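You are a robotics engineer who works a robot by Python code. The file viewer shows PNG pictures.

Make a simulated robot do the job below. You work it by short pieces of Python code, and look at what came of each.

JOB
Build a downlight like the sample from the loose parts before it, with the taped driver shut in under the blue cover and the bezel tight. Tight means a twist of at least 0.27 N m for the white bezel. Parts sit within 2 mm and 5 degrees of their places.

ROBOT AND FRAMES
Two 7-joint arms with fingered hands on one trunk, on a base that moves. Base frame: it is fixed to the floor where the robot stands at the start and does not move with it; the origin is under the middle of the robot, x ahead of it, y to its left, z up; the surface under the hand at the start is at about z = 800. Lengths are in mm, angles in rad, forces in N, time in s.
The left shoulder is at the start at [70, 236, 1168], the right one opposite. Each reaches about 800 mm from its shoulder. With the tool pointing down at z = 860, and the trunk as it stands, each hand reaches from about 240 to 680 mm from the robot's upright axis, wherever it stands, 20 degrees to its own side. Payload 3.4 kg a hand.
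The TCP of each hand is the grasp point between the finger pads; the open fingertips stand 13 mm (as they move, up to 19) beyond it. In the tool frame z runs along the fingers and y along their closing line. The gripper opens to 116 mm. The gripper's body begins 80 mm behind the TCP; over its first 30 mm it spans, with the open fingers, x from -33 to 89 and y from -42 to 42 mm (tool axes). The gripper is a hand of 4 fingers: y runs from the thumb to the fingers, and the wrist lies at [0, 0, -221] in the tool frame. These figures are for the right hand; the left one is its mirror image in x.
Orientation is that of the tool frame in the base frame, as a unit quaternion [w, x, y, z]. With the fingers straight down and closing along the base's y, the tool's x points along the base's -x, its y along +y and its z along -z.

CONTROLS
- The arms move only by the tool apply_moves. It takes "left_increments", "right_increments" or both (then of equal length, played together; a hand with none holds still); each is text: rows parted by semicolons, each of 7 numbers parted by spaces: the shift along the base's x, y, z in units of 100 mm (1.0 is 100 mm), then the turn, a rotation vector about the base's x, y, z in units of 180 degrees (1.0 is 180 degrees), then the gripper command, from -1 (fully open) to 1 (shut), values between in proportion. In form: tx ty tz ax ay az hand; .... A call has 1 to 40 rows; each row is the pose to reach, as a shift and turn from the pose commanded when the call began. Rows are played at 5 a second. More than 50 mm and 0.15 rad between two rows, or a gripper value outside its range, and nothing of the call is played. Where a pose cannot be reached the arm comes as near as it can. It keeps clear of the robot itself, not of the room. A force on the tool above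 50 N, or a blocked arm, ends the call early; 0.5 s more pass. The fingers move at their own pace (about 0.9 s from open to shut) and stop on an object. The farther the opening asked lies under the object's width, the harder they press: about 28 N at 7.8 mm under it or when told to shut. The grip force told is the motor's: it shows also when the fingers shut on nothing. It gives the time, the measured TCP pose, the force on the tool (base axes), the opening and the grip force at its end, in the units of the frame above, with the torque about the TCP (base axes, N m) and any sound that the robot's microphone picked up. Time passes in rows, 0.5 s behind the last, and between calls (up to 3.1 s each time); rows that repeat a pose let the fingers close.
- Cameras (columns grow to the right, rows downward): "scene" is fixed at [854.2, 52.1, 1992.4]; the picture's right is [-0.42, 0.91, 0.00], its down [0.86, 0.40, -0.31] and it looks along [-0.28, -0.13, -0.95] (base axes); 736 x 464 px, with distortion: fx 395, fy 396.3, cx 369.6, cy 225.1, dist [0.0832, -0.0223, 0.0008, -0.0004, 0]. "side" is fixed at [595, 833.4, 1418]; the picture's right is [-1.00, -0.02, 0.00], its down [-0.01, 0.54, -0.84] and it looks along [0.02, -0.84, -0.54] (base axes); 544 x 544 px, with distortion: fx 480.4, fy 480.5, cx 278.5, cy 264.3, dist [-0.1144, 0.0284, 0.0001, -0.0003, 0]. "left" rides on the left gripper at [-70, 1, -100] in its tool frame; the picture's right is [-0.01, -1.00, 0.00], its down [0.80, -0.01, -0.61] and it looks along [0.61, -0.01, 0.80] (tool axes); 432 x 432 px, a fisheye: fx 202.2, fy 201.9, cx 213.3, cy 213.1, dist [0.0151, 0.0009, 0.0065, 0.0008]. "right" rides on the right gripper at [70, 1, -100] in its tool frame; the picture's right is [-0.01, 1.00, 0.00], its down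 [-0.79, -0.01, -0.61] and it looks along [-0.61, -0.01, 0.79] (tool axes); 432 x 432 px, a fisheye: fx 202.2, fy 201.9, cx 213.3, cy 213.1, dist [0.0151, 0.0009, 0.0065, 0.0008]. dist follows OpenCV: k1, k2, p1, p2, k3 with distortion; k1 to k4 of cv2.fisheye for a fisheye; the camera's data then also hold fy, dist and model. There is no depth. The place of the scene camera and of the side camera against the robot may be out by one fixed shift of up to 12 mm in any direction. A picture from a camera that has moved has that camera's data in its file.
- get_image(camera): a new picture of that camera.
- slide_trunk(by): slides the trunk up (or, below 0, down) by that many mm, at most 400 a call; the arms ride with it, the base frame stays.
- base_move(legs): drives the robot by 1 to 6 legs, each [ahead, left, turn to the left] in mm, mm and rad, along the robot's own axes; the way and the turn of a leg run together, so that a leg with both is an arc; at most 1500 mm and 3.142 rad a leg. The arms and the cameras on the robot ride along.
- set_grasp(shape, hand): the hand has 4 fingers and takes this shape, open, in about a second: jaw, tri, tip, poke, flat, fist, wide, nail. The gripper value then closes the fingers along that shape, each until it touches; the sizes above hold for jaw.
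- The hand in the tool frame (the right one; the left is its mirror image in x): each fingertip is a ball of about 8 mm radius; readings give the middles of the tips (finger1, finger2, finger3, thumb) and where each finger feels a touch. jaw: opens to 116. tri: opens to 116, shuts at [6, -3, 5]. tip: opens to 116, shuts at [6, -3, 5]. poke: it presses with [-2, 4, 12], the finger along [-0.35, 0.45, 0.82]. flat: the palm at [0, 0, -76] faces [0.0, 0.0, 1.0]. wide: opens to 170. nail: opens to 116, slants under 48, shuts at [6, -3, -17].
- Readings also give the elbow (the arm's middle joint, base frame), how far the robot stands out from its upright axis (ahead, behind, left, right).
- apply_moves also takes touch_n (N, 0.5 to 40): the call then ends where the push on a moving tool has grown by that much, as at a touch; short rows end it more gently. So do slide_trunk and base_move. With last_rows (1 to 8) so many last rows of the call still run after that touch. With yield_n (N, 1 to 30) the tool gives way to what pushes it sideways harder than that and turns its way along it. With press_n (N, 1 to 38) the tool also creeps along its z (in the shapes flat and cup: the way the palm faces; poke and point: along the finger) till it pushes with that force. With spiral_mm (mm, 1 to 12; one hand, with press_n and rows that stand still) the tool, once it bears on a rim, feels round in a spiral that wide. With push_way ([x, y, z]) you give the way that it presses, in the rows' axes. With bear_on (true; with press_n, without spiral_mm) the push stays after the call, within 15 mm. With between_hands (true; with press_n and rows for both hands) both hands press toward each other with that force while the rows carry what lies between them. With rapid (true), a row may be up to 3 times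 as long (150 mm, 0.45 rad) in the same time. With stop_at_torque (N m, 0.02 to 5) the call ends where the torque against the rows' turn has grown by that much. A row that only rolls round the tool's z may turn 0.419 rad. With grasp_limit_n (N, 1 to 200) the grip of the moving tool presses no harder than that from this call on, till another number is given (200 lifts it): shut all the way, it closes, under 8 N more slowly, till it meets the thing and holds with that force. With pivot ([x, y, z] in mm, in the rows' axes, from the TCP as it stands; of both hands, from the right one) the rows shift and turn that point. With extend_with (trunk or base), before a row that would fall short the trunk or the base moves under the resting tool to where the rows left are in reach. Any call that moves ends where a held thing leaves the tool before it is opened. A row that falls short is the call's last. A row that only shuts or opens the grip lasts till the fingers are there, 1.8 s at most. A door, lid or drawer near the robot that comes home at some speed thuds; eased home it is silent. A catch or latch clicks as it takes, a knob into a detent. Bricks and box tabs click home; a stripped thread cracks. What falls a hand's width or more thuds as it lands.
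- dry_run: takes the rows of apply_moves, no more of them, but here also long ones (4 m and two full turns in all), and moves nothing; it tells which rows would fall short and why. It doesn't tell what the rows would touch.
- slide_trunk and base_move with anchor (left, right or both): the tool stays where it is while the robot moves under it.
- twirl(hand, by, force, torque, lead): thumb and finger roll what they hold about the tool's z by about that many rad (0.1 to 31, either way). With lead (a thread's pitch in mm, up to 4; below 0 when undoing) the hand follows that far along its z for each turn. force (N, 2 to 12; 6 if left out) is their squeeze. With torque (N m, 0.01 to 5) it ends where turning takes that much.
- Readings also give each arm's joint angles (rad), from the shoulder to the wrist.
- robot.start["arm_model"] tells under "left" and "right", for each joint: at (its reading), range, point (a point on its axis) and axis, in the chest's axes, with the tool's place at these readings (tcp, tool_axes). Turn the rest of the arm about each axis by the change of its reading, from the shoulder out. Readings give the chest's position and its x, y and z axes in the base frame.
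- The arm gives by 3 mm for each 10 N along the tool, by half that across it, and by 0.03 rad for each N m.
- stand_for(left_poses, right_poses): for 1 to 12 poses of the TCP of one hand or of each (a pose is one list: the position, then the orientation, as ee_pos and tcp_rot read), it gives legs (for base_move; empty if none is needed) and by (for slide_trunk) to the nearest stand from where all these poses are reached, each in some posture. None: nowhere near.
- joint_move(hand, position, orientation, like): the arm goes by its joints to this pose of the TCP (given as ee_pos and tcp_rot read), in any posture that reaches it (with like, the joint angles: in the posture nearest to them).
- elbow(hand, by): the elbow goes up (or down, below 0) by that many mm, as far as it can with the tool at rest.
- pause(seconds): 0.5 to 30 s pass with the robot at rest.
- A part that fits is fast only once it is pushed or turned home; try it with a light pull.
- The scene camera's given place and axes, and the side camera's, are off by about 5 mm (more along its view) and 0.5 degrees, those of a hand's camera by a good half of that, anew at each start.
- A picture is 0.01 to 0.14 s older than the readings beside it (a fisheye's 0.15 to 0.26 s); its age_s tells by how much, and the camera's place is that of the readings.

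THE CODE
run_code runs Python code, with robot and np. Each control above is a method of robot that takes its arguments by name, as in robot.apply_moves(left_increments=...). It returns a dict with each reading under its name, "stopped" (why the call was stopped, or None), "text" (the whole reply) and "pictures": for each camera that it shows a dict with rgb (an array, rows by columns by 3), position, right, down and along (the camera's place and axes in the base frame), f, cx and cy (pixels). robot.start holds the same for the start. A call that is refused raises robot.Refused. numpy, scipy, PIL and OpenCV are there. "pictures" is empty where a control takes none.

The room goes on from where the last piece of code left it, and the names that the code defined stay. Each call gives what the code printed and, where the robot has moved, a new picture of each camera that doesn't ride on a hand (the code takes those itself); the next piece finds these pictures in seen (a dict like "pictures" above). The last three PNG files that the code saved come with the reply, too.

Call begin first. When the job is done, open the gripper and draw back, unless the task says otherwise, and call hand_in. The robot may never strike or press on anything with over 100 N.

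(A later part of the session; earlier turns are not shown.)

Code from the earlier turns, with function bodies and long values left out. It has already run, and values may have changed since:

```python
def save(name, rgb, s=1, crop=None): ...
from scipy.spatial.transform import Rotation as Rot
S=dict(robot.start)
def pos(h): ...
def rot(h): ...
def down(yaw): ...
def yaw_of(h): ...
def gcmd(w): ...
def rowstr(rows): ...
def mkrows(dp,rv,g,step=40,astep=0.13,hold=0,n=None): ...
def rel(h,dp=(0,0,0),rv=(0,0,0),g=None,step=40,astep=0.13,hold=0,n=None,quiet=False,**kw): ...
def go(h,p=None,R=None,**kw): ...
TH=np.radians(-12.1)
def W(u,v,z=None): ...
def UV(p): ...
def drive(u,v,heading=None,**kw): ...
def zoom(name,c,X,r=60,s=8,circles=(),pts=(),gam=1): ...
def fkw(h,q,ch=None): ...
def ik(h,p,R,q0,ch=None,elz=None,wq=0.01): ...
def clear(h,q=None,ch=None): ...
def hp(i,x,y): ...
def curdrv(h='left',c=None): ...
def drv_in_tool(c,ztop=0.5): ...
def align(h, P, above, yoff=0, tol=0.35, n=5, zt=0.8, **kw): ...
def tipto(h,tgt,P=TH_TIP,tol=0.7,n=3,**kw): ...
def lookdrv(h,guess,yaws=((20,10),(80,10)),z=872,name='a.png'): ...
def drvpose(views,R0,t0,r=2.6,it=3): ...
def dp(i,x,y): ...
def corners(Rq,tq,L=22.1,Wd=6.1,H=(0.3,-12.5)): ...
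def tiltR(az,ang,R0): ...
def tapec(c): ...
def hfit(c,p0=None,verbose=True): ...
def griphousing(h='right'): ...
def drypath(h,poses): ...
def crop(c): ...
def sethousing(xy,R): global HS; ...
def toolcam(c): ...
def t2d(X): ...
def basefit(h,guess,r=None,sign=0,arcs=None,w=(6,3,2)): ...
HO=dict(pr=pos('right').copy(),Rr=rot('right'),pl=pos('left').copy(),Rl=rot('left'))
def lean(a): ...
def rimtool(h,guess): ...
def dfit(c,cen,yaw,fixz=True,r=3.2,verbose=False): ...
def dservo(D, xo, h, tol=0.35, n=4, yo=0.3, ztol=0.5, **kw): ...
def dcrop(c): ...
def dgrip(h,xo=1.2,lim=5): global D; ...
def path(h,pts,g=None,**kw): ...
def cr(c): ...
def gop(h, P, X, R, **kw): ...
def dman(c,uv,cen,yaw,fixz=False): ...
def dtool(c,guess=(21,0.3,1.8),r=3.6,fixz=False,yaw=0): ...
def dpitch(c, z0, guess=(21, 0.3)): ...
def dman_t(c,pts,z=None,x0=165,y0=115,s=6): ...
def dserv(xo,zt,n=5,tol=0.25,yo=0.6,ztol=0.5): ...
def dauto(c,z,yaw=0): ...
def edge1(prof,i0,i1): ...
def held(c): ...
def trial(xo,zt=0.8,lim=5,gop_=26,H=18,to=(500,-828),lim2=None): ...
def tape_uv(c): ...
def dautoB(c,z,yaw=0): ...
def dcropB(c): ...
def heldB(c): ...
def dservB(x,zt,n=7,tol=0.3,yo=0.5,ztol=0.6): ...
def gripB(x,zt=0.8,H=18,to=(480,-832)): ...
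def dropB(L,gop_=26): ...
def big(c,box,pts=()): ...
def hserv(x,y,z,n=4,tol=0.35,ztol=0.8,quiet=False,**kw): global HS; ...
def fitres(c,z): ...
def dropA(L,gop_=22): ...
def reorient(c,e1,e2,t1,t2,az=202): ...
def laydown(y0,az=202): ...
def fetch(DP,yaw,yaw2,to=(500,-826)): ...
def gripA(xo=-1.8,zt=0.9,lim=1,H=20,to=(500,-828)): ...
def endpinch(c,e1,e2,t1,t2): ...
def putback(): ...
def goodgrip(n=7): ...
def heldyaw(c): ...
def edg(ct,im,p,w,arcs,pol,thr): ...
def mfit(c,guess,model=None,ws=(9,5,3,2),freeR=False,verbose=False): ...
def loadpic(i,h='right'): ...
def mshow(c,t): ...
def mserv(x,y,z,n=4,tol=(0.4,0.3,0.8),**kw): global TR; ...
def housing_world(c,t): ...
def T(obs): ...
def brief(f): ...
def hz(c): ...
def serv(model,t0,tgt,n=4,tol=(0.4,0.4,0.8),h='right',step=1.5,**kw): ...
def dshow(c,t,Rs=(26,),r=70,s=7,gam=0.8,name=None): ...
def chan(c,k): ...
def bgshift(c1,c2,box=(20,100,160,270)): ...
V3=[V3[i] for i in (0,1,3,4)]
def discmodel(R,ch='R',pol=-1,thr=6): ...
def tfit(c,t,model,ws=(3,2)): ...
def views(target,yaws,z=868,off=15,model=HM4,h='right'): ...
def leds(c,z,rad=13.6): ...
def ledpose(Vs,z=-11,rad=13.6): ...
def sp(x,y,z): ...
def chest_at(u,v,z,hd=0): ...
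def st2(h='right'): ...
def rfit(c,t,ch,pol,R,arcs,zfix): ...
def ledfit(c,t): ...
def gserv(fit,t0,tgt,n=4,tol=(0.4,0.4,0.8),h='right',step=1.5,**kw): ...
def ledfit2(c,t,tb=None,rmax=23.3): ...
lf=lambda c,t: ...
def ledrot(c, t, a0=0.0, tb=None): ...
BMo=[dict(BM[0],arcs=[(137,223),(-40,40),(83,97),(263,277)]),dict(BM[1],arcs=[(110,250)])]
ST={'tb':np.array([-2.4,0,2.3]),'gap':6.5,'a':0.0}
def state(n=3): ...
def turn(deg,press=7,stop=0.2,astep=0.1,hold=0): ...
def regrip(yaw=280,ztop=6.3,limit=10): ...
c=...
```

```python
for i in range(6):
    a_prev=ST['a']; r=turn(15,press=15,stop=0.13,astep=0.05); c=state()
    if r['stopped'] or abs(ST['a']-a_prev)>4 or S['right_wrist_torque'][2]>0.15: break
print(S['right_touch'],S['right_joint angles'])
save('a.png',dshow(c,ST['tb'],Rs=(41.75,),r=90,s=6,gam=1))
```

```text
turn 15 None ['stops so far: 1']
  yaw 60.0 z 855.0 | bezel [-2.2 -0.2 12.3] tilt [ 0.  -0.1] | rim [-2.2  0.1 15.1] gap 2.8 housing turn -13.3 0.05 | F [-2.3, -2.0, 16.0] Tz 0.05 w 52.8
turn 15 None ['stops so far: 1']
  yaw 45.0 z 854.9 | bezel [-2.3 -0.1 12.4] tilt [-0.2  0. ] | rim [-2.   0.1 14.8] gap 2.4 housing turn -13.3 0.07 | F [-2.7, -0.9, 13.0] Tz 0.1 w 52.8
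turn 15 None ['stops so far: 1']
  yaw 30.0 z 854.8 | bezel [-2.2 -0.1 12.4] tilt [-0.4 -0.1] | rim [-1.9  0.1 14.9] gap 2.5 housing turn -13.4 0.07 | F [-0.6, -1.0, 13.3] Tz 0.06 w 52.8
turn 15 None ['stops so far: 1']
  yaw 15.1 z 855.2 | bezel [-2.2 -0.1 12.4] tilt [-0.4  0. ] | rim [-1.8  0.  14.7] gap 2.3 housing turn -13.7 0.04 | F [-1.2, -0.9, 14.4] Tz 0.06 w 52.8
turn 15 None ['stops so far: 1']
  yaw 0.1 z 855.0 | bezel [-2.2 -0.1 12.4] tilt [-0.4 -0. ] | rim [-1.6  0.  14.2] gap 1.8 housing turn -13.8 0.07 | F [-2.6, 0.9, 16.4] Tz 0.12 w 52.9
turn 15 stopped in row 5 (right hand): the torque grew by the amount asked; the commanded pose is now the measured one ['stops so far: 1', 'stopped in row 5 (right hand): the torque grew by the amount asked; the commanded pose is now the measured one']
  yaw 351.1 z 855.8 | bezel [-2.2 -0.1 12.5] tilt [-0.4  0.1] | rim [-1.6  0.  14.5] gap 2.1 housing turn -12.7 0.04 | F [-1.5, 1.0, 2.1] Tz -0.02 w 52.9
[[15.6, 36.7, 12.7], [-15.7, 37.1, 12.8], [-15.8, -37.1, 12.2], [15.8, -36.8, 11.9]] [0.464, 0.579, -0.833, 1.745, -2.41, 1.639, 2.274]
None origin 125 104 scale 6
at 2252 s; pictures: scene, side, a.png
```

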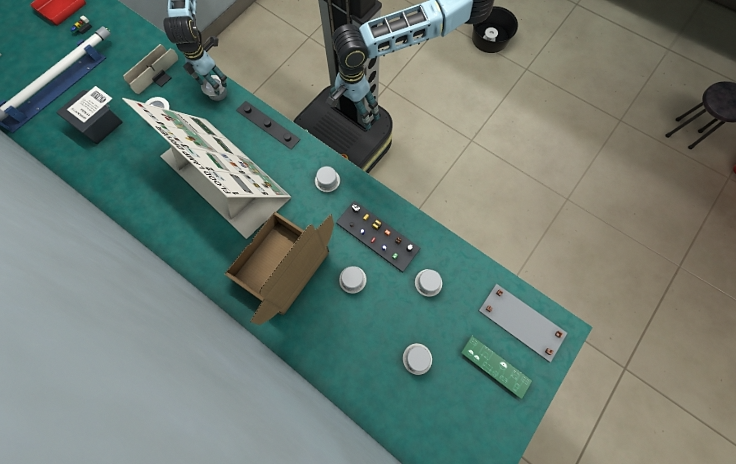

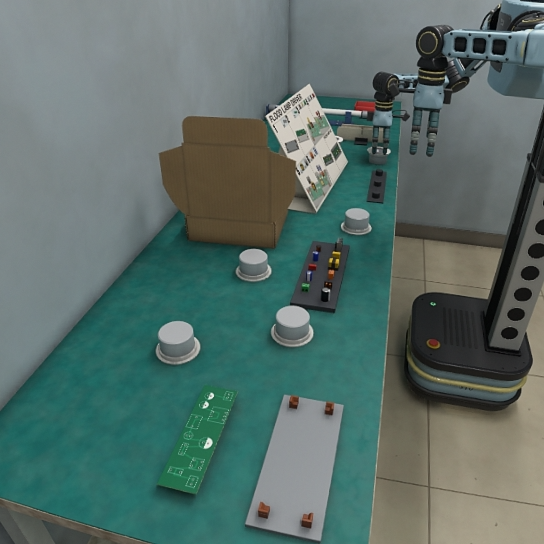

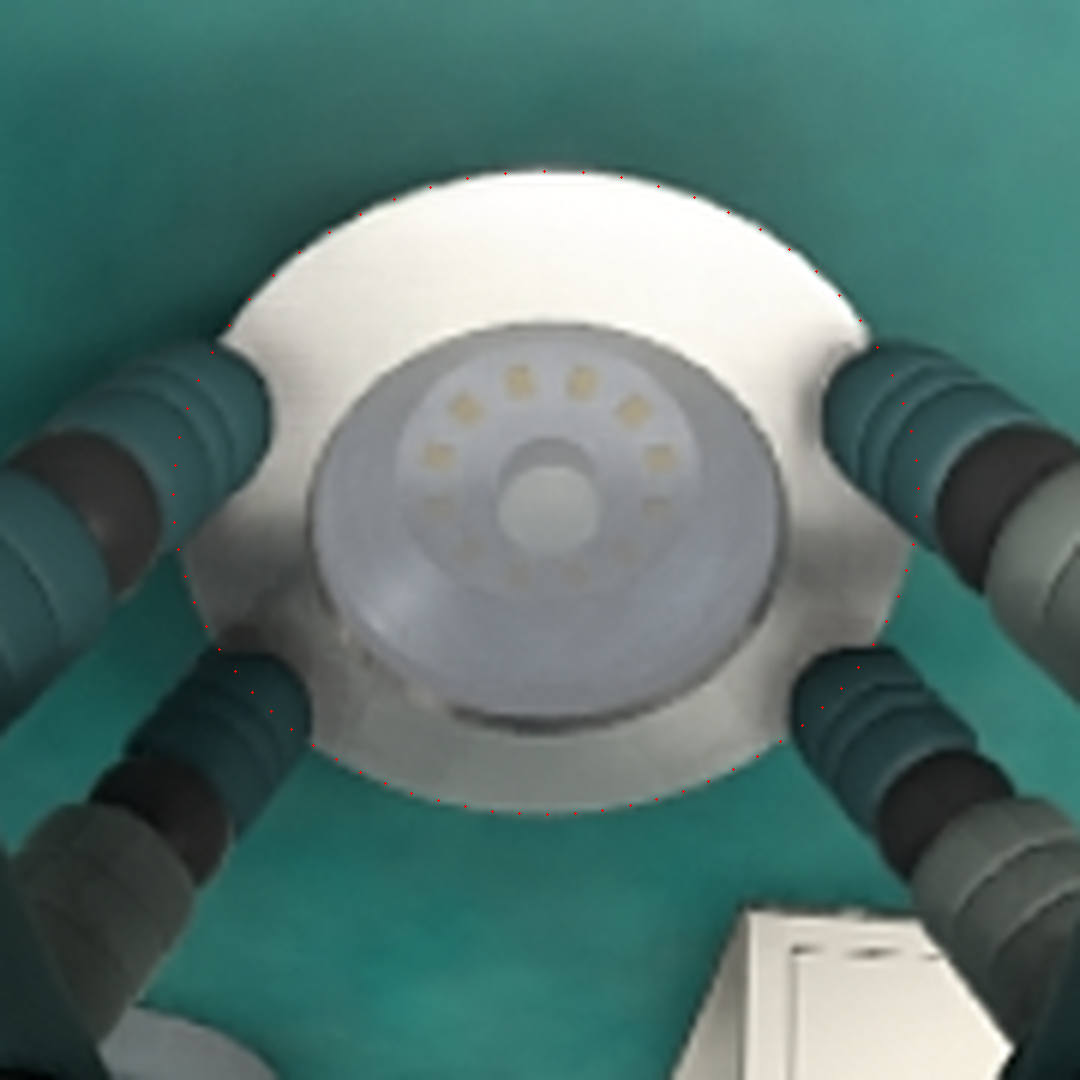

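```python
def tq(press,n=3):
    T_=[S['right_wrist_torque'][2]]; F_=[S['right_wrist_force'][2]]
    for i in range(n):
        rel('right',n=1,quiet=True,press_n=press); T_.append(S['right_wrist_torque'][2]); F_.append(S['right_wrist_force'][2])
    return np.round(T_,2).tolist(),round(float(np.mean(T_)),3),round(float(np.mean(F_)),1)
r=rel('right',hold=8,press_n=28); c=state(); print(tq(28))
LOG=[]
for i in range(12):
    a_prev=ST['a']; r=turn(2.0,press=28,stop=None,astep=0.02,hold=1)
    T_=tq(28); c=state(2); print('   torque',T_); LOG.append((yaw_of('right')[0],ST['a'],T_[1]))
    if r['stopped'] or T_[1]>0.33 or abs(ST['a']-a_prev)>1.6: break
print(S['right_touch'],S['right_joint angles'])
```

```text
right pos [ 265.8 -802.4  855.4] ypr [-9.06 -0.26  0.32] F [-2.7, -1.5, 27.7] T [-0.03, 0.12, 0.0] w 53.3 gf 12.0 stop None
  yaw 350.9 z 855.4 | bezel [-2.3 -0.3 12.4] tilt [-0.4  0.1] | rim [-1.8 -0.1 14.5] gap 2.0 housing turn -12.8 0.05 | F [-2.7, -1.5, 27.7] Tz 0.0 w 53.3
([0.0, 0.01, -0.02, 0.0], -0.003, 27.9)
turn 2.0 None ['stops so far: 1']
  yaw 349.1 z 854.8 | bezel [-2.3 -0.4 12.5] tilt [-0.4  0.6] | rim [-1.7 -0.3 14.3] gap 1.7 housing turn -13.8 0.05 | F [-1.8, -1.9, 27.5] Tz 0.1 w 53.3
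   torque ([0.26, 0.21, 0.19, 0.1], 0.19, 27.4)
turn 2.0 None ['stops so far: 1']
  yaw 347.1 z 854.8 | bezel [-2.3 -0.2 12.4] tilt [-0.4  0.3] | rim [-1.8 -0.2 14.4] gap 2.0 housing turn -14.5 0.04 | F [0.3, -0.6, 29.2] Tz 0.15 w 53.2
   torque ([0.37, 0.24, 0.16, 0.15], 0.23, 28.1)
turn 2.0 None ['stops so far: 1']
  yaw 345.2 z 854.8 | bezel [-2.3 -0.2 12.4] tilt [-0.5  0.4] | rim [-1.6 -0.1 13.9] gap 1.5 housing turn -15.6 0.06 | F [0.1, -1.0, 26.6] Tz 0.14 w 53.0
   torque ([0.35, 0.21, 0.17, 0.14], 0.217, 27.5)
turn 2.0 None ['stops so far: 1']
  yaw 343.3 z 854.7 | bezel [-2.3 -0.1 12.4] tilt [-0.6  0.5] | rim [-1.4 -0.  13.5] gap 1.1 housing turn -16.8 0.05 | F [-0.6, -0.1, 27.4] Tz 0.17 w 53.0
   torque ([0.36, 0.26, 0.22, 0.17], 0.253, 27.7)
turn 2.0 None ['stops so far: 1']
  yaw 341.1 z 854.7 | bezel [-2.4 -0.1 12.5] tilt [-0.5  0.6] | rim [-2.  -0.  14.7] gap 2.2 housing turn -17.7 0.06 | F [-0.6, -0.3, 27.5] Tz 0.11 w 53.0
   torque ([0.36, 0.27, 0.19, 0.11], 0.233, 27.6)
turn 2.0 None ['stops so far: 1']
  yaw 339.1 z 854.7 | bezel [-2.4 -0.  12.5] tilt [-0.5  0.7] | rim [-1.6 -0.  13.8] gap 1.3 housing turn -18.7 0.07 | F [-0.2, 0.1, 27.6] Tz 0.13 w 53.2
   torque ([0.43, 0.26, 0.22, 0.13], 0.26, 28.6)
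turn 2.0 None ['stops so far: 1']
  yaw 337.2 z 854.7 | bezel [-2.4 -0.1 12.5] tilt [-0.5  0.6] | rim [-1.5  0.  13.6] gap 1.1 housing turn -19.8 0.05 | F [-0.1, 0.2, 27.2] Tz 0.17 w 53.2
   torque ([0.41, 0.27, 0.21, 0.17], 0.265, 27.7)
turn 2.0 None ['stops so far: 1']
  yaw 335.0 z 854.6 | bezel [-2.4 -0.1 12.4] tilt [-0.4  0.6] | rim [-1.4 -0.  13.3] gap 1.0 housing turn -21.0 0.06 | F [0.4, -0.3, 27.5] Tz 0.14 w 53.2
   torque ([0.44, 0.33, 0.19, 0.14], 0.275, 28.2)
turn 2.0 None ['stops so far: 1']
  yaw 333.2 z 854.6 | bezel [-2.3 -0.  12.1] tilt [-0.5  0.4] | rim [-1.7  0.  14. ] gap 2.0 housing turn -22.1 0.06 | F [-1.0, 0.4, 26.8] Tz 0.18 w 52.7
   torque ([0.41, 0.33, 0.17, 0.18], 0.273, 27.2)
turn 2.0 None ['stops so far: 1']
  yaw 331.0 z 854.6 | bezel [-2.3 -0.  12.1] tilt [-0.5  0.4] | rim [-1.7  0.1 14. ] gap 1.9 housing turn -23.2 0.07 | F [0.5, -0.4, 28.2] Tz 0.26 w 52.8
   torque ([0.48, 0.31, 0.24, 0.26], 0.323, 28.2)
turn 2.0 None ['stops so far: 1']
  yaw 329.0 z 854.6 | bezel [-2.2 -0.  12. ] tilt [-0.4  0.4] | rim [-1.8  0.1 14.3] gap 2.3 housing turn -24.6 0.06 | F [-0.7, 0.0, 27.6] Tz 0.17 w 52.8
   torque ([0.49, 0.38, 0.22, 0.17], 0.315, 28.4)
turn 2.0 None ['stops so far: 1']
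  yaw 327.3 z 854.6 | bezel [-2.2 -0.  12. ] tilt [-0.5  0.3] | rim [-1.7  0.  13.9] gap 1.9 housing turn -26.0 0.05 | F [-0.1, -1.1, 27.2] Tz 0.19 w 52.8
   torque ([0.49, 0.35, 0.23, 0.19], 0.315, 27.4)
[[16.2, 35.1, 12.1], [-15.9, 37.0, 11.9], [-15.7, -36.3, 11.2], [16.2, -35.5, 11.0]] [0.408, 0.531, -0.756, 1.737, -2.478, 1.665, 2.635]
at 2283 s; pictures: scene, side
```

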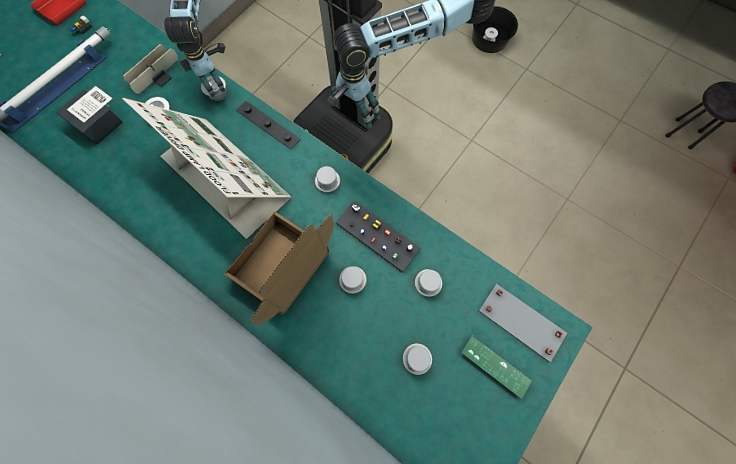

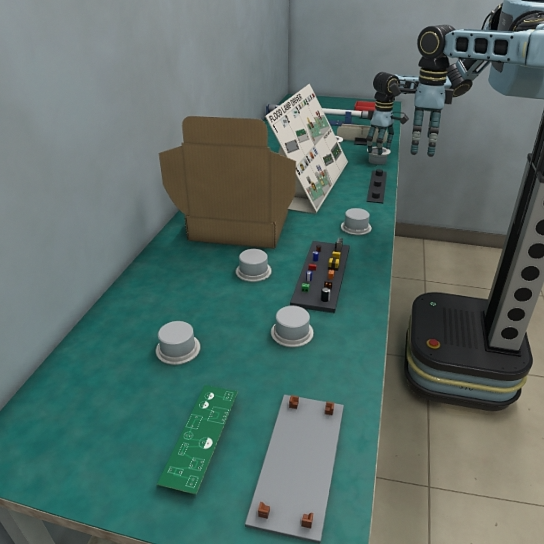

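```python
print(LOG)
r=rel('right',hold=5,press_n=3); print(r['text'])
rel('right',g=gcmd(92),hold=4)
rel('right',dp=(0,0,22),step=6)
BM2=[{'dz':0,'R':41.75,'arcs':[(0,360)],'ch':'R','pol':-1,'thr':6}]
HT=np.r_[pos('right')[:2],842.5]
go('right',None,down(20),astep=0.14,g=gcmd(110))
V7=views(HT,(20,100,170,250),z=875,off=10,model=BM2)
P3=ledpose(V7,z=-14)
ims=[zoom(None,c,np.array([0,0,-4.]),r=66,s=7,gam=1.0) for c in V7]
save('a.png',np.vstack([np.hstack(ims[:2]),np.hstack(ims[2:])]))
```

```text
[(np.float64(-10.906824119824448), np.float64(-13.775622214556433), 0.19), (np.float64(-12.85705859999388), np.float64(-14.519045247953947), 0.23), (np.float64(-14.817142129711897), np.float64(-15.61203341294807), 0.217), (np.float64(-16.6807449565574), np.float64(-16.775038945923754), 0.253), (np.float64(-18.885619004516045), np.float64(-17.744030355686604), 0.233), (np.float64(-20.865406640880174), np.float64(-18.698779594607853), 0.26), (np.float64(-22.84353015315178), np.float64(-19.834732190347488), 0.265), (np.float64(-24.95761197755874), np.float64(-20.973756906626324), 0.275), (np.float64(-26.821401265548165), np.float64(-22.094446295513528), 0.273), (np.float64(-28.961328106878266), np.float64(-23.211097622482413), 0.323), (np.float64(-30.961635321634187), np.float64(-24.558538661251788), 0.315), (np.float64(-32.73943528752243), np.float64(-26.028518449472696), 0.315)]
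right pos [ 266.  -802.7  855. ] ypr [-33.13  -0.32   0.26] F [1.3, 1.0, 4.5] T [0.01, -0.04, 0.03] w 52.6 gf 11.9 stop None
clock: 2284.0
left_ee_pos: [277.1, -256.5, 1059.8]
left_tcp_rot: [0.001, 0.122, 0.993, -0.003]
left_wrist_force: [0.9, 0.1, 0.0]
left_mean force: [0.12, -0.05, -0.11]
left_wrist_torque: [0.01, 0.04, -0.02]
left_gripper_width: 115.2
left_grasp_force: 0.0
left_shape: jaw
left_fingertips: [[-18.7, 66.7, 4.3], [19.6, 65.6, 5.1], [18.3, -66.2, 5.3], [-18.7, -66.4, 4.5]]
left_joint angles: [1.29, 1.824, -1.326, 2.388, -1.541, 1.497, -1.005]
left_elbow: [43.8, -56.3, 1299.8]
right_ee_pos: [266.0, -802.7, 855.0]
right_tcp_rot: [0.002, 0.285, 0.958, 0.003]
right_wrist_force: [1.3, 1.0, 4.5]
right_mean force: [0.5, 1.02, 8.92]
right_wrist_torque: [0.01, -0.04, 0.03]
right_gripper_width: 52.6
right_grasp_force: 11.9
right_shape: jaw
right_fingertips: [[19.4, 33.5, 4.1], [-18.9, 35.2, 4.0], [-19.0, -34.4, 3.7], [18.7, -33.8, 4.4]]
right_touch: [[16.7, 35.4, 10.7], [-15.7, 37.2, 11.8], [-16.6, -36.1, 12.3], [17.4, -36.0, 12.0]]
right_joint angles: [0.403, 0.534, -0.754, 1.751, -2.478, 1.67, 2.649]
right_elbow: [-13.5, -935.5, 1066.0]
right joints allow a turn about the tool's z of: [0.524, -5.934]
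trunk travel left (down, up): [-790.0, 150.0]
robot x, y, heading: [-105.0, -546.5, -0.241]
stands out: [474.0, 263.0, 575.0, 433.0]
chest position: [-104.7, -542.1, 1283.9]
chest axes: [[0.9715, -0.2371, -0.0015], [0.2371, 0.9715, -0.0011], [0.0018, 0.0007, 1.0]]
stops so far: 1
right pos [ 266.1 -802.7  854.7] ypr [-33.1   -0.07   0.22] F [-0.4, 0.0, -0.1] T [-0.01, -0.02, 0.01] w 90.9 gf 0.1 stop None
right pos [ 265.1 -802.1  874.7] ypr [-33.24  -0.07   0.22] F [0.6, 0.3, 0.7] T [0.0, -0.01, -0.01] w 90.9 gf 0.0 stop None
right pos [ 266.5 -802.4  874. ] ypr [20.04  0.11 -0.02] F [-0.7, -0.7, -0.7] T [0.03, 0.0, 0.01] w 109.0 gf 0.1 stop None
20 rim [ 268.04 -802.29  841.82] [(-0.0, 0.08, 144)]
100 rim [ 266.36 -802.34  841.34] [(0.0, 0.08, 144)]
170 rim [ 263.91 -803.8   841.53] [(-0.0, 0.09, 144)]
250 rim [ 265.88 -803.58  843.47] [(0.0, 0.07, 144)]
[8, 10, 7, 12]
n 11 centre [0.23 0.43] ring r 13.68 z -13.85 tilt deg [-0.28 -0.19]
None origin 148 101 scale 7
None origin 147 96 scale 7
None origin 151 94 scale 7
None origin 149 100 scale 7
at 2298 s; pictures: scene, side, a.png
```

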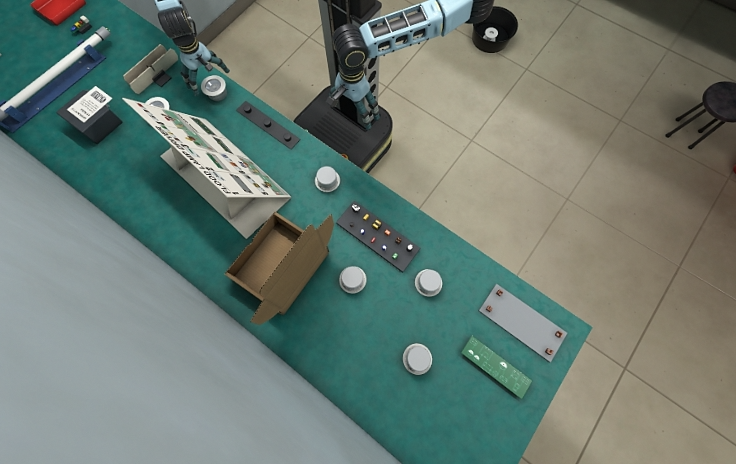

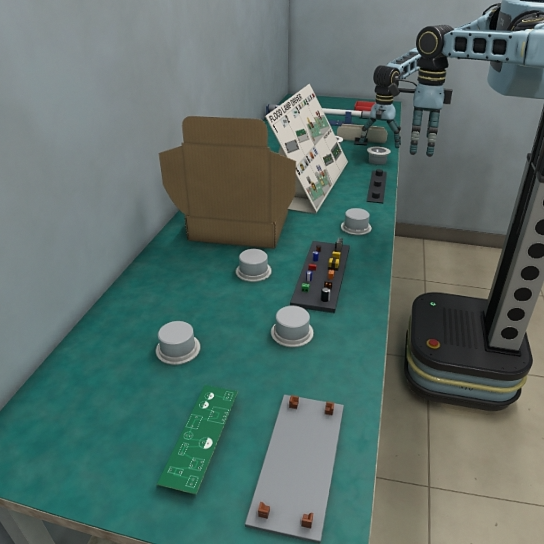

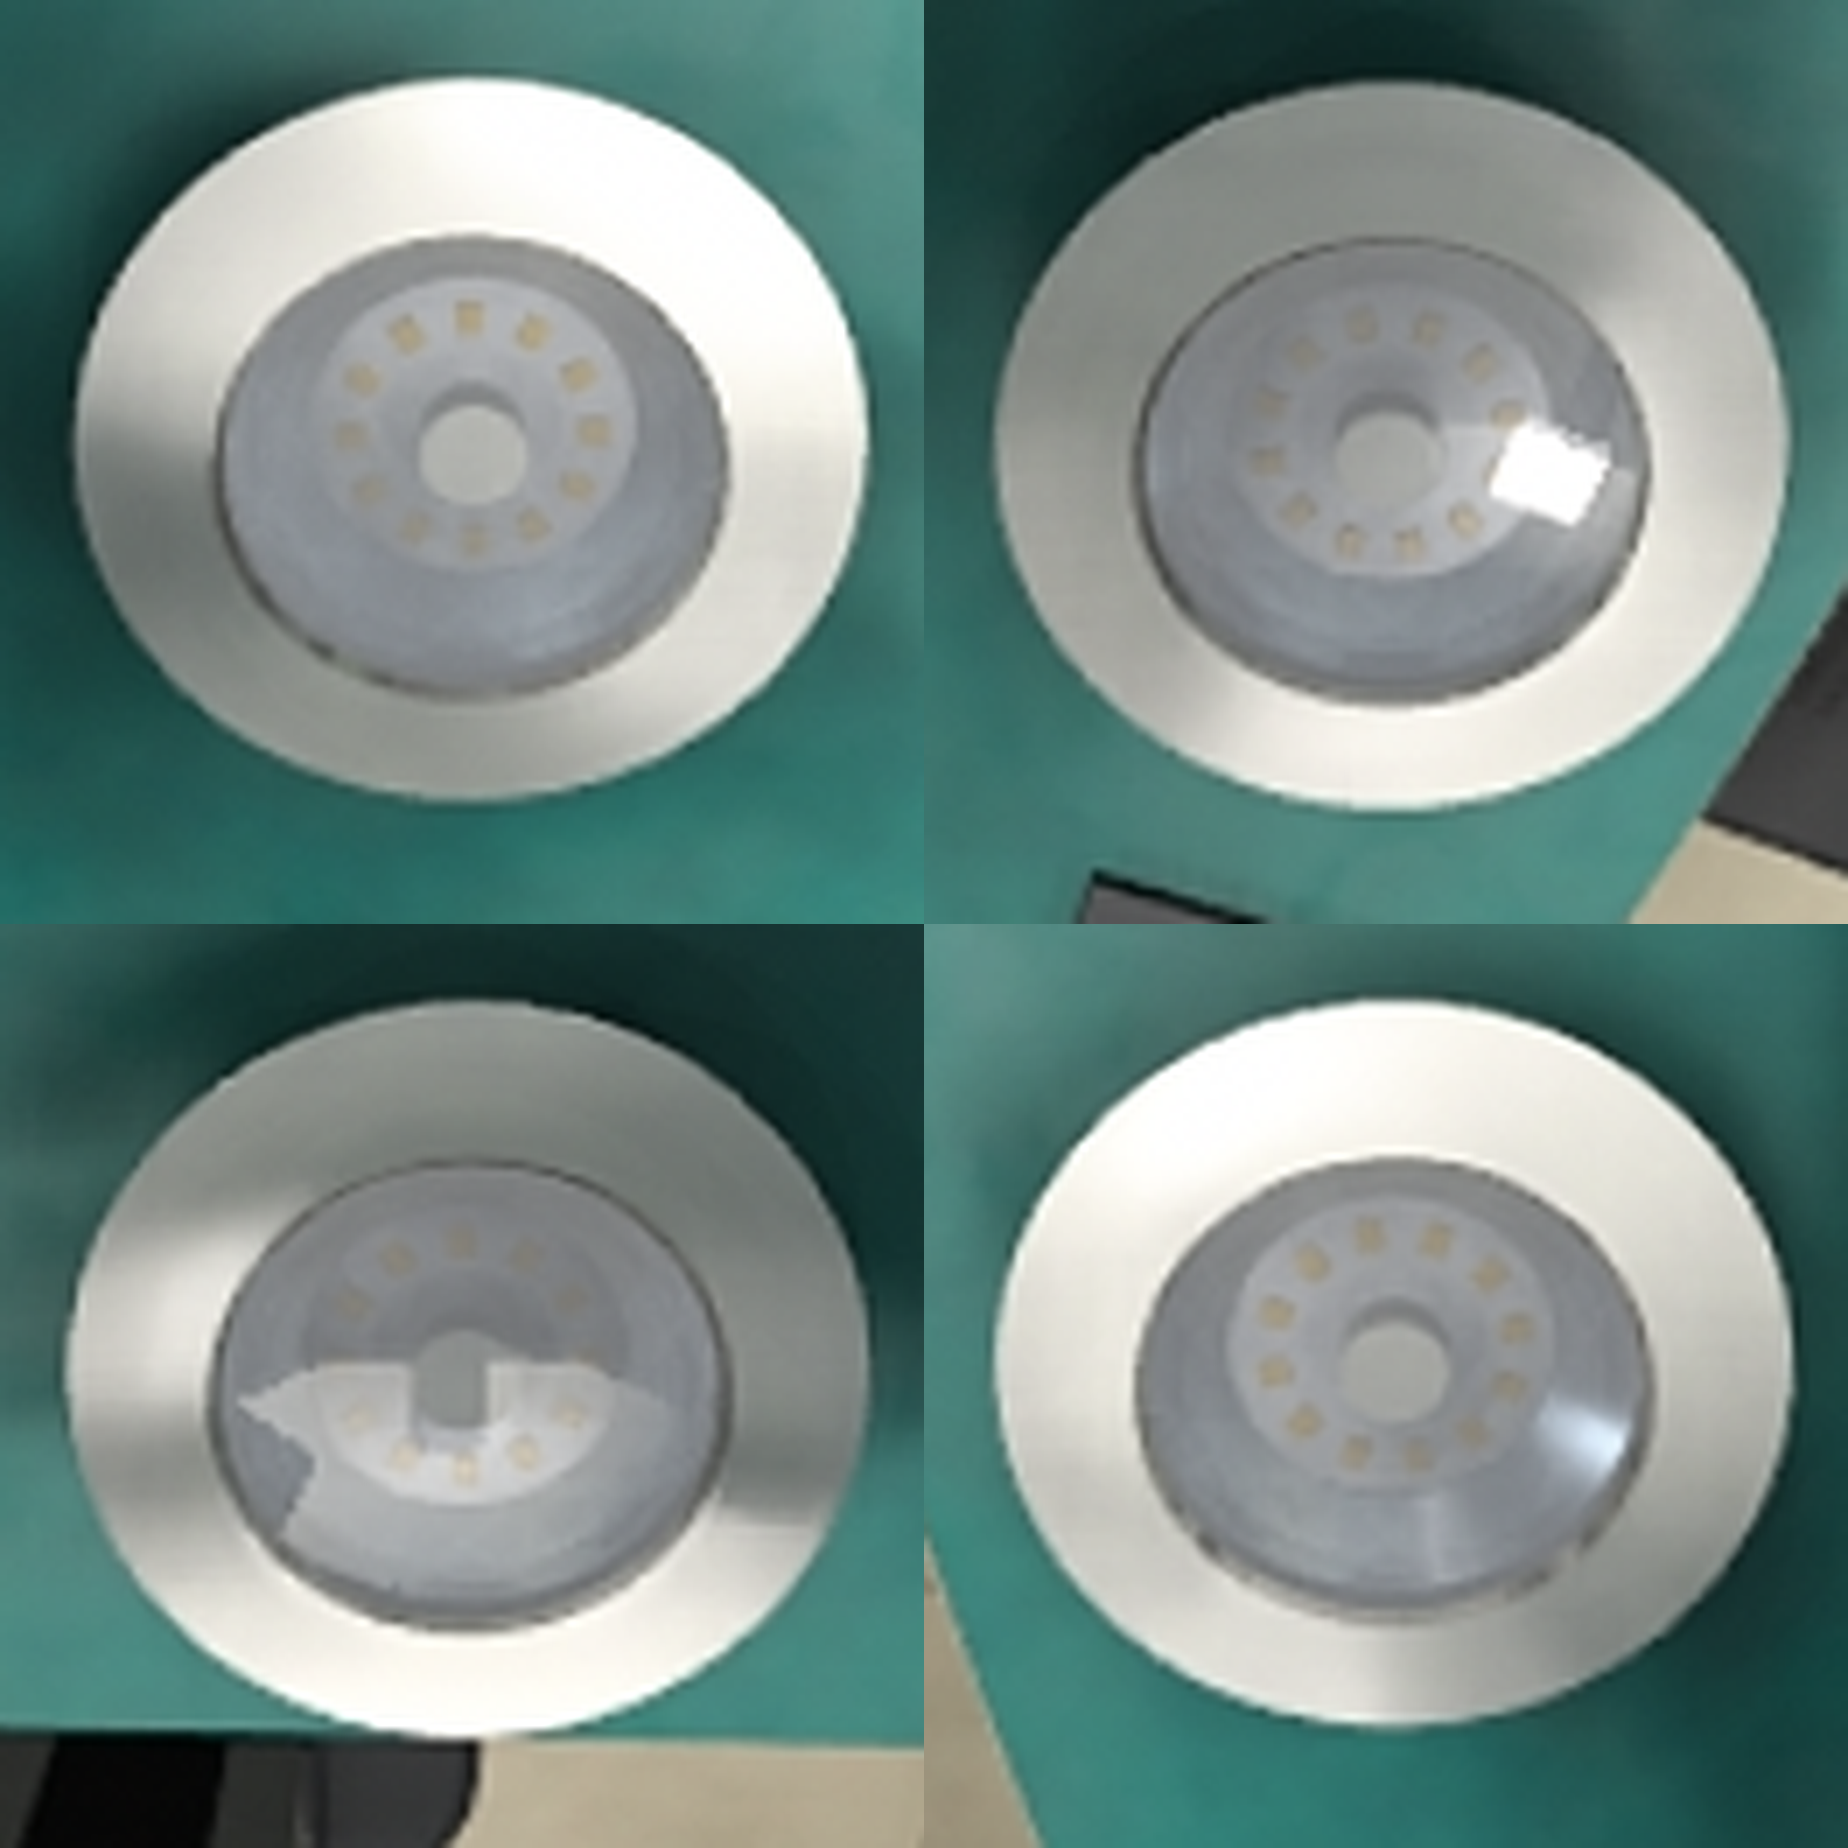

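```python
HT=np.array([266,-803,842.])
go('right',W(400,-640,930),down(170),step=25,astep=0.14)
go('right',W(400,-600,930),down(77.9),step=25,astep=0.14)
drive(5,-700); st2(); st2('left')
zt=-V3 if V3 is not None and np.shape(V3)==(3,) else None
Vb=np.array([-np.sin(TH),np.cos(TH),0]); Ub=np.array([np.cos(TH),np.sin(TH),0]); ez=np.array([0,0,1.])
def lpose(pitch=8,az=0):
    d=Rot.from_euler('z',az,degrees=True).apply(-Vb); z=d*np.cos(np.radians(pitch))-ez*np.sin(np.radians(pitch))
    x=-ez-z*(-ez@z); x/=np.linalg.norm(x); return Rot.from_matrix(np.c_[x,np.cross(z,x),z])
LIFT=80; GP=np.r_[HT[:2],799.5+LIFT+12]
print(HO['pl'],HO['Rl'].as_matrix().round(2))
for az in (0,15,30):
    RL=lpose(8,az); pl=GP-RL.apply([-19,0,5])
    for back in (0,120):
        q,e,pts=ik('left',pl-RL.apply([0,0,back]),RL,[0.8,0.5,-0.8,1.3,0,0.5,0.0],None,None)
        q2,e2,pts2=ik('left',pl-RL.apply([0,0,back]),RL,S['left_joint angles'],None,None)
        print(az,back,round(e,1),q.round(2),UV(pts[3]).round(),round(pts[3][2]),clear('left',q),'|',round(e2,1),q2.round(2))
```

```text
right pos [ 256.5 -708.5  931.2] ypr [169.67   0.02  -0.23] F [-0.6, -0.1, 0.0] T [0.02, 0.0, 0.02] w 109.1 gf 0.1 stop None
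right pos [ 266.3 -672.5  928.6] ypr [77.98  0.03 -0.32] F [0.5, -0.3, 0.9] T [-0.01, 0.02, -0.02] w 109.1 gf 0.0 stop None
base [-143.  -682.    -0.2] [   3.14 -696.82] None stands out [467.0, 263.0, 576.0, 373.0]
   TCP [ 395. -733.] 928.5 elbow [  264. -1005.] 1103.7 {'lid': 697, 'sheet': 190} [ 0.77  0.37 -1.14  1.82 -2.29  1.79  1.17] chest 1283.8
   TCP [ 304. -328.] 1059.5 elbow [  34. -188.] 1302.2 {'lid': 394, 'sheet': 366} [ 1.29  1.82 -1.33  2.39 -1.54  1.5  -1.  ] chest 1283.8
[ 284.4 -788.3 1004.7] [[-0.98 -0.04 -0.21]
 [ 0.21 -0.17 -0.96]
 [ 0.   -0.98  0.17]]
0 0 0.0 [ 0.89  0.47 -1.83  1.09  0.16  0.87  2.26] [ 265. -357.] 1117 {'lid': 439, 'sheet': 130} | 0.0 [ 1.01  0.43 -2.05  1.09 -2.72 -0.9  -1.01]
0 120 0.0 [ 0.89  0.75 -1.75  1.16  0.04  1.07  2.32] [ 237. -292.] 1140 {'lid': 370, 'sheet': 158} | 0.0 [ 1.06  0.7  -2.06  1.16 -2.84 -1.09 -0.96]
15 0 0.0 [ 0.78  0.6  -1.75  1.35  0.46  0.59  1.94] [ 237. -326.] 1108 {'lid': 448, 'sheet': 134} | 0.0 [ 0.86  0.58 -1.86  1.35 -2.54 -0.62 -1.29]
15 120 0.0 [ 0.74  0.94 -1.71  1.54  0.3   0.74  2.03] [ 190. -252.] 1145 {'lid': 418, 'sheet': 181} | 0.0 [ 0.88  0.92 -1.91  1.54 -2.67 -0.77 -1.22]
30 0 0.0 [ 0.48  0.64 -1.44  1.52  0.75  0.38  1.48] [ 182. -318.] 1074 {'lid': 486, 'sheet': 136} | 0.0 [ 0.54  0.64 -1.52  1.52 -2.27 -0.41 -1.74]
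30 120 0.0 [ 0.37  1.01 -1.45  1.78  0.68  0.53  1.53] [ 134. -240.] 1127 {'lid': 483, 'sheet': 201} | 0.0 [ 0.51  1.01 -1.61  1.78 -2.32 -0.57 -1.71]
at 2306 s; pictures: scene, side
```

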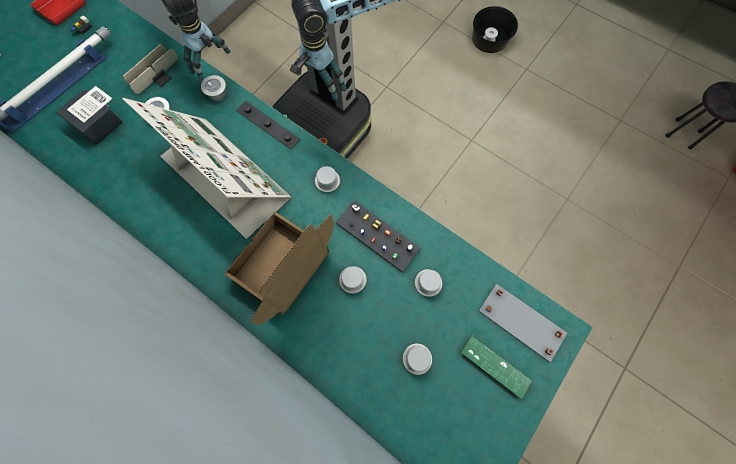

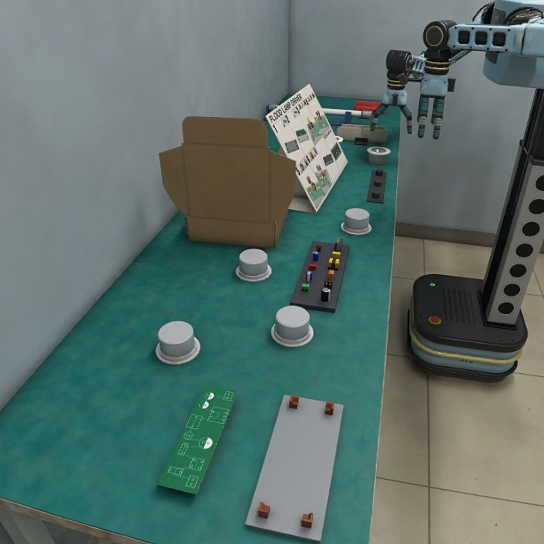

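```python
print(HT,GP,LIFT)
print(pos('right'),pos('left'))
p=robot.get_image(camera='right')
print(p.keys())
```

```text
[ 266. -803.  842.] [ 266.  -803.   891.5] 80
[ 232.6 -799.5  928.5] [ 228.9 -384.4 1059.5]
dict_keys(['stopped', 'text', 'taken', 'pictures'])
at 2306 s; pictures: none, as the robot has not moved
```

```python
RL=lpose(8,15)
pl=GP-RL.apply([-19,0,5]); pre=pl-RL.apply([0,0,120])
print(RL.as_matrix().round(2),pl,UV(pl),pre,UV(pre))
st2('left'); st2('right')
like=[0.88,0.92,-1.91,1.54,-2.67,-0.77,-1.22]
for P in (pre+[0,0,100],pre,pl):
    q,e,pts=ik('left',P,RL,like); print(np.round(q,2),round(e,1),[ (UV(x).round(),round(x[2])) for x in pts])
for k in ('scene','side'):
    c=robot.get_image(camera=k)['pictures'][k]; save(k+'.png',c['rgb'],2)
```

```text
[[-0.01  1.    0.05]
 [ 0.14  0.05 -0.99]
 [-0.99  0.   -0.14]] [ 265.62 -795.41  873.38] [ 426.45 -722.06] [ 259.6  -676.73  890.08] [ 395.69 -607.28]
   TCP [ 304. -328.] 1059.5 elbow [  34. -188.] 1302.2 {'lid': 394, 'sheet': 366} [ 1.29  1.82 -1.33  2.39 -1.54  1.5  -1.  ] chest 1283.8
   TCP [ 395. -733.] 928.5 elbow [  264. -1005.] 1103.7 {'lid': 697, 'sheet': 190} [ 0.77  0.37 -1.14  1.82 -2.29  1.79  1.17] chest 1283.8
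[ 1.1   1.16 -1.92  1.91 -2.75 -0.59 -1.06] 0.0 [(array([  71., -524.]), 1284), (array([  70., -457.]), 1283), (array([  99., -382.]), 1268), (array([ 184., -217.]), 1213), (array([ 244., -260.]), 1144), (array([ 339., -395.]), 1021), (array([ 353., -448.]), 1013)]
[ 0.88  0.92 -1.91  1.54 -2.67 -0.77 -1.22] 0.0 [(array([  71., -524.]), 1284), (array([  70., -457.]), 1283), (array([ 108., -392.]), 1252), (array([ 208., -255.]), 1157), (array([ 258., -284.]), 1075), (array([ 339., -395.]), 921), (array([ 353., -448.]), 913)]
[ 0.83  0.59 -1.82  1.35 -2.59 -0.61 -1.26] 0.0 [(array([  71., -524.]), 1284), (array([  70., -457.]), 1283), (array([ 120., -412.]), 1237), (array([ 244., -328.]), 1114), (array([ 295., -372.]), 1038), (array([ 370., -510.]), 904), (array([ 384., -563.]), 896)]
at 2306 s; pictures: scene.png, side.png
```

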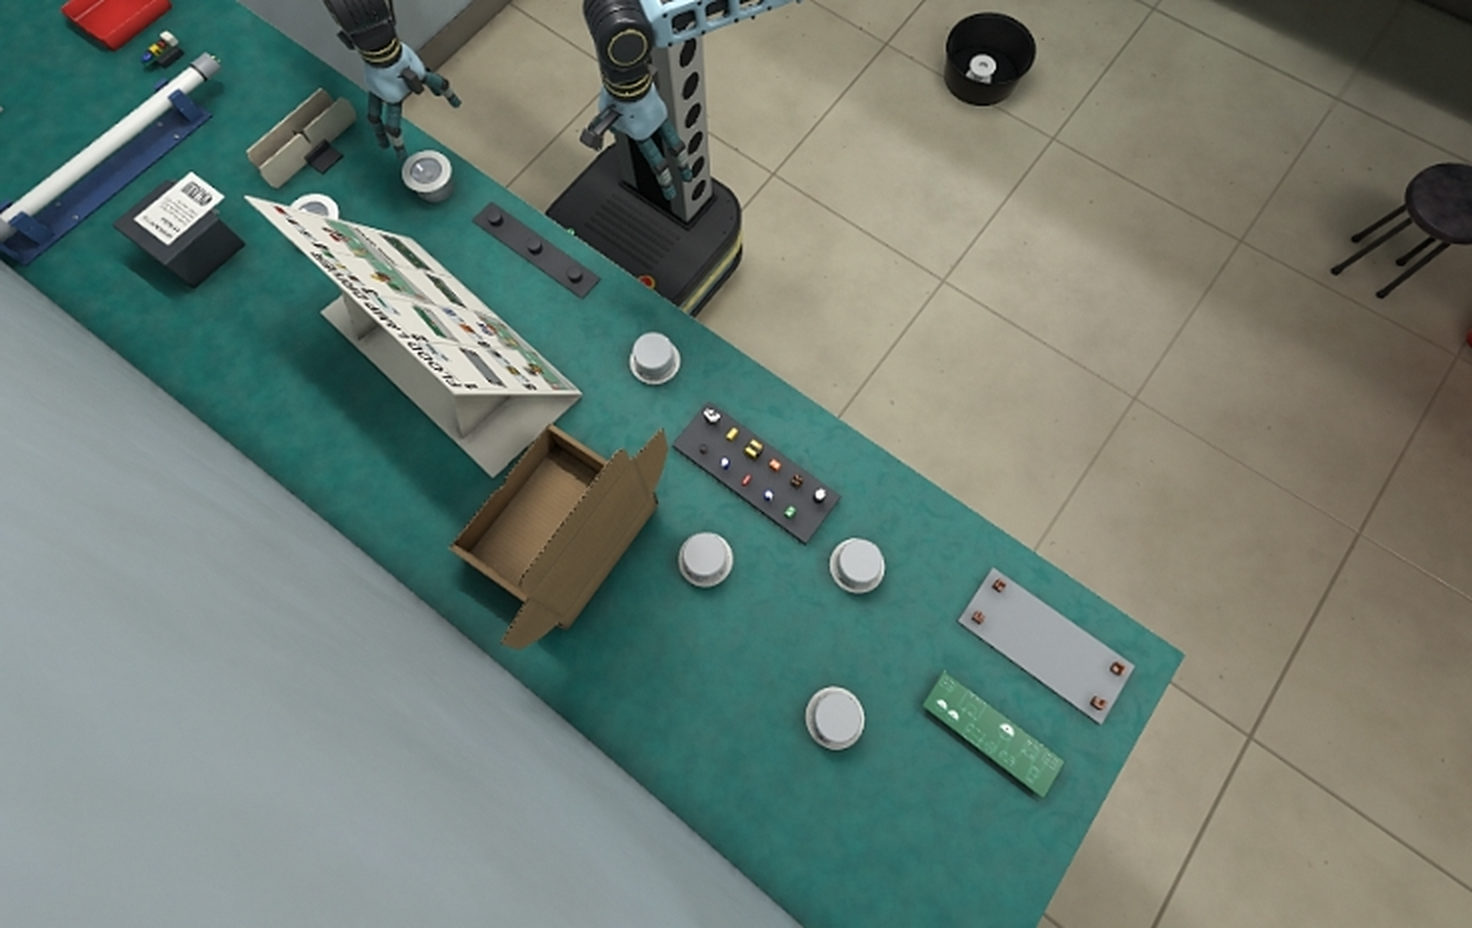

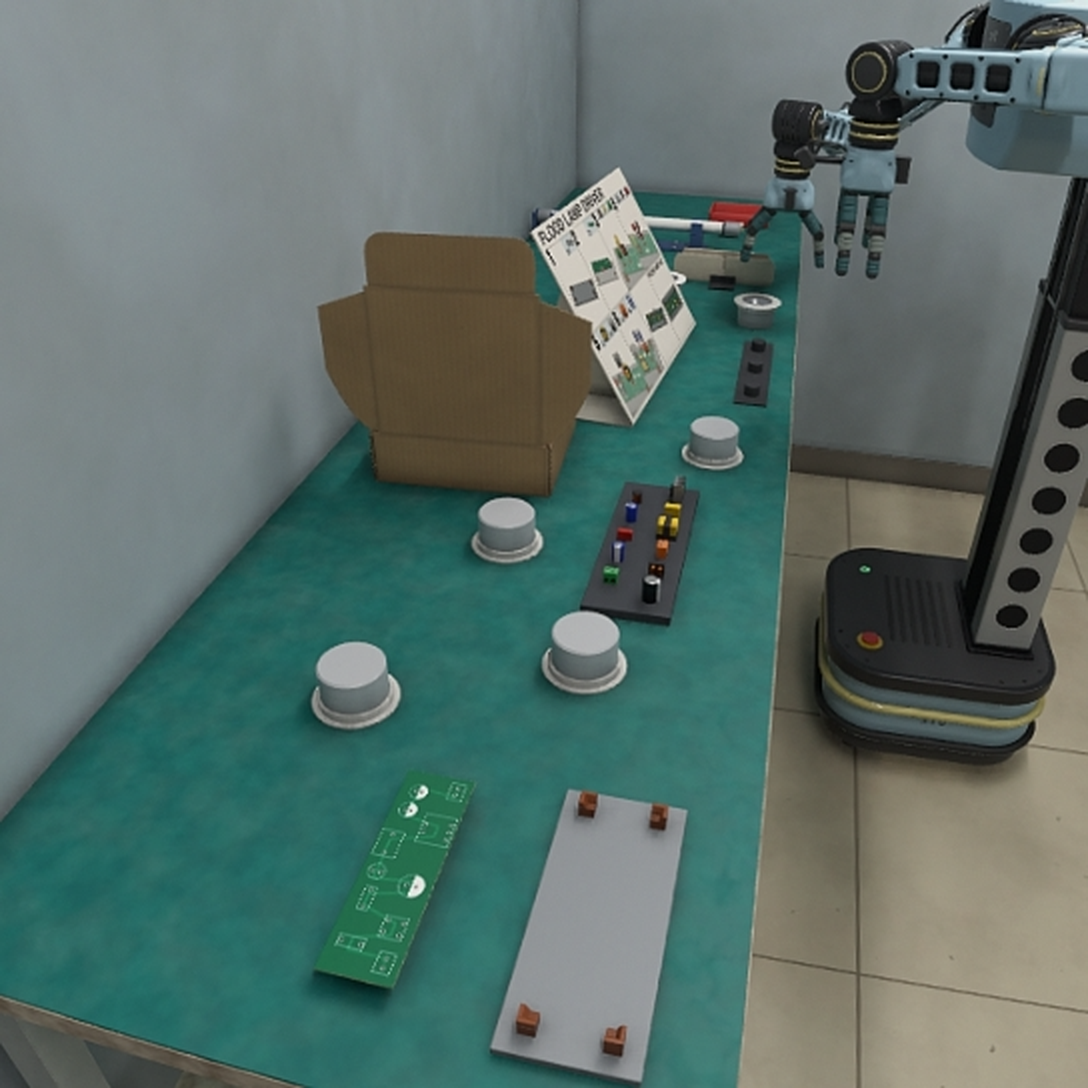

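```python
P1=pre+RL.apply([0,0,-40])+[0,0,120]
print(UV(P1),P1[2])
dp=P1-pos('left'); rv=(RL*rot('left').inv()).as_rotvec()
rows=mkrows(dp,rv,-1,30,0.12,0,None)
print(robot.dry_run(left_increments=rowstr(rows))['text'])
r=go('left',P1,RL,step=30,astep=0.12,hold=2)
st2('left')
```

```text
[ 385.44 -569.02] 1015.648468352321
left hand would fall short: row 13, 14, 15, 16 (row 13: joint 3, 7 at its end (1 is at the shoulder); short by 9.0 mm and 0.052 rad; another posture of the arm reaches the last pose; with extend_with the robot looks for a place from which the rows are in reach)
left fingertips at the last pose, as now bent (base frame): [[325.0, -641.0, 1033.0], [325.0, -636.0, 995.0], [193.0, -643.0, 995.0], [193.0, -647.0, 1033.0]]
left pos [ 254.3 -579.5 1025.1] ypr [-73.75 -12.1  -65.3 ] F [0.8, -0.1, -0.2] T [-0.01, -0.03, -0.01] w 115.2 gf 0.2 stop None left hand out of reach, approached as far as the arm can: row 13 (row 13: joint 3, 7 at its end (1 is at the shoulder); short by 9.0 mm and 0.07 rad)
   TCP [ 370. -513.] 1025.1 elbow [  52. -187.] 1249.9 {'lid': 422, 'sheet': 306} [ 1.94  1.75 -2.54  2.27 -0.6   0.44 -3.03] chest 1283.2
at 2310 s; pictures: scene, side
```

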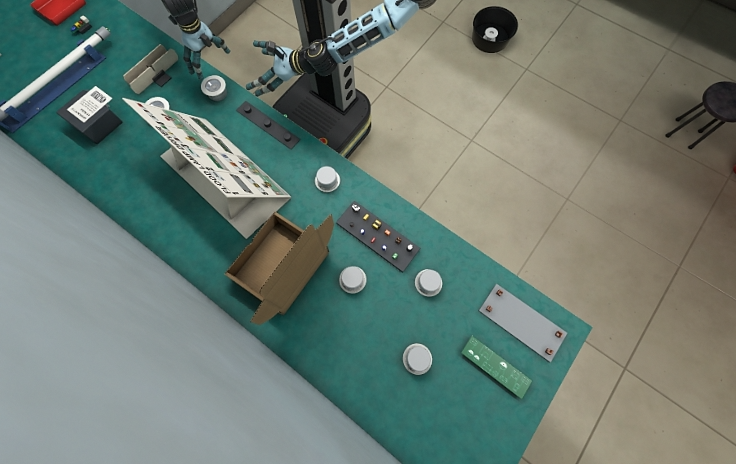

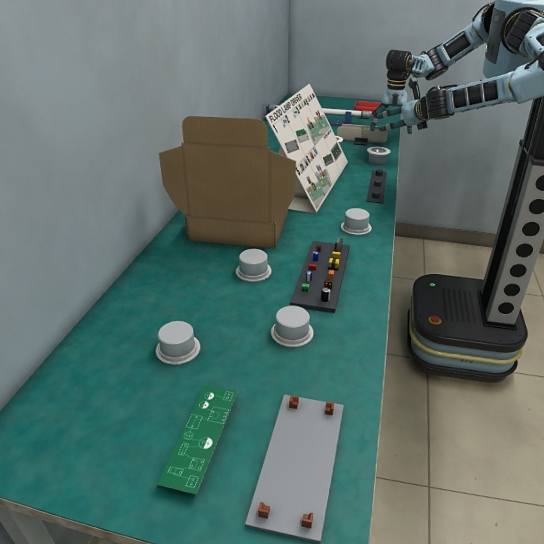

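```python
P2=W(350,-480,1030)
q1,e,pts=ik('left',P2,RL,[1.1,1.16,-1.92,1.91,-2.75,-0.59,-1.06]); print(np.round(q1,2),e)
q0=np.array(S['left_joint angles'])
for s in np.linspace(0,1,9):
    q=q0+(np.array(q1)-q0)*s; t,R_,p=fkw('left',q)
    print(round(s,2),UV(t).round(),round(t[2]),'elbow',UV(p[3]).round(),round(p[3][2]),clear('left',q))
```

```text
[ 1.69  1.47 -2.57  1.89 -2.86 -0.96 -0.98] 23.74438623240625
0.0 [ 369. -515.] 1027 elbow [  48. -188.] 1249 {'lid': 422, 'sheet': 306}
0.12 [ 399. -476.] 990 elbow [  56. -187.] 1253 {'lid': 412, 'sheet': 297}
0.25 [ 429. -439.] 975 elbow [  65. -186.] 1256 {'lid': 393, 'sheet': 265}
0.38 [ 455. -415.] 980 elbow [  73. -186.] 1259 {'lid': 372, 'sheet': 234}
0.5 [ 470. -409.] 995 elbow [  82. -186.] 1261 {'lid': 361, 'sheet': 226}
0.62 [ 471. -420.] 1013 elbow [  90. -186.] 1263 {'lid': 363, 'sheet': 238}
0.75 [ 452. -443.] 1025 elbow [  99. -187.] 1264 {'lid': 370, 'sheet': 254}
0.88 [ 415. -469.] 1027 elbow [ 108. -188.] 1264 {'lid': 367, 'sheet': 289}
1.0 [ 360. -486.] 1016 elbow [ 117. -189.] 1264 {'lid': 361, 'sheet': 325}
at 2310 s; pictures: none, as the robot has not moved
```

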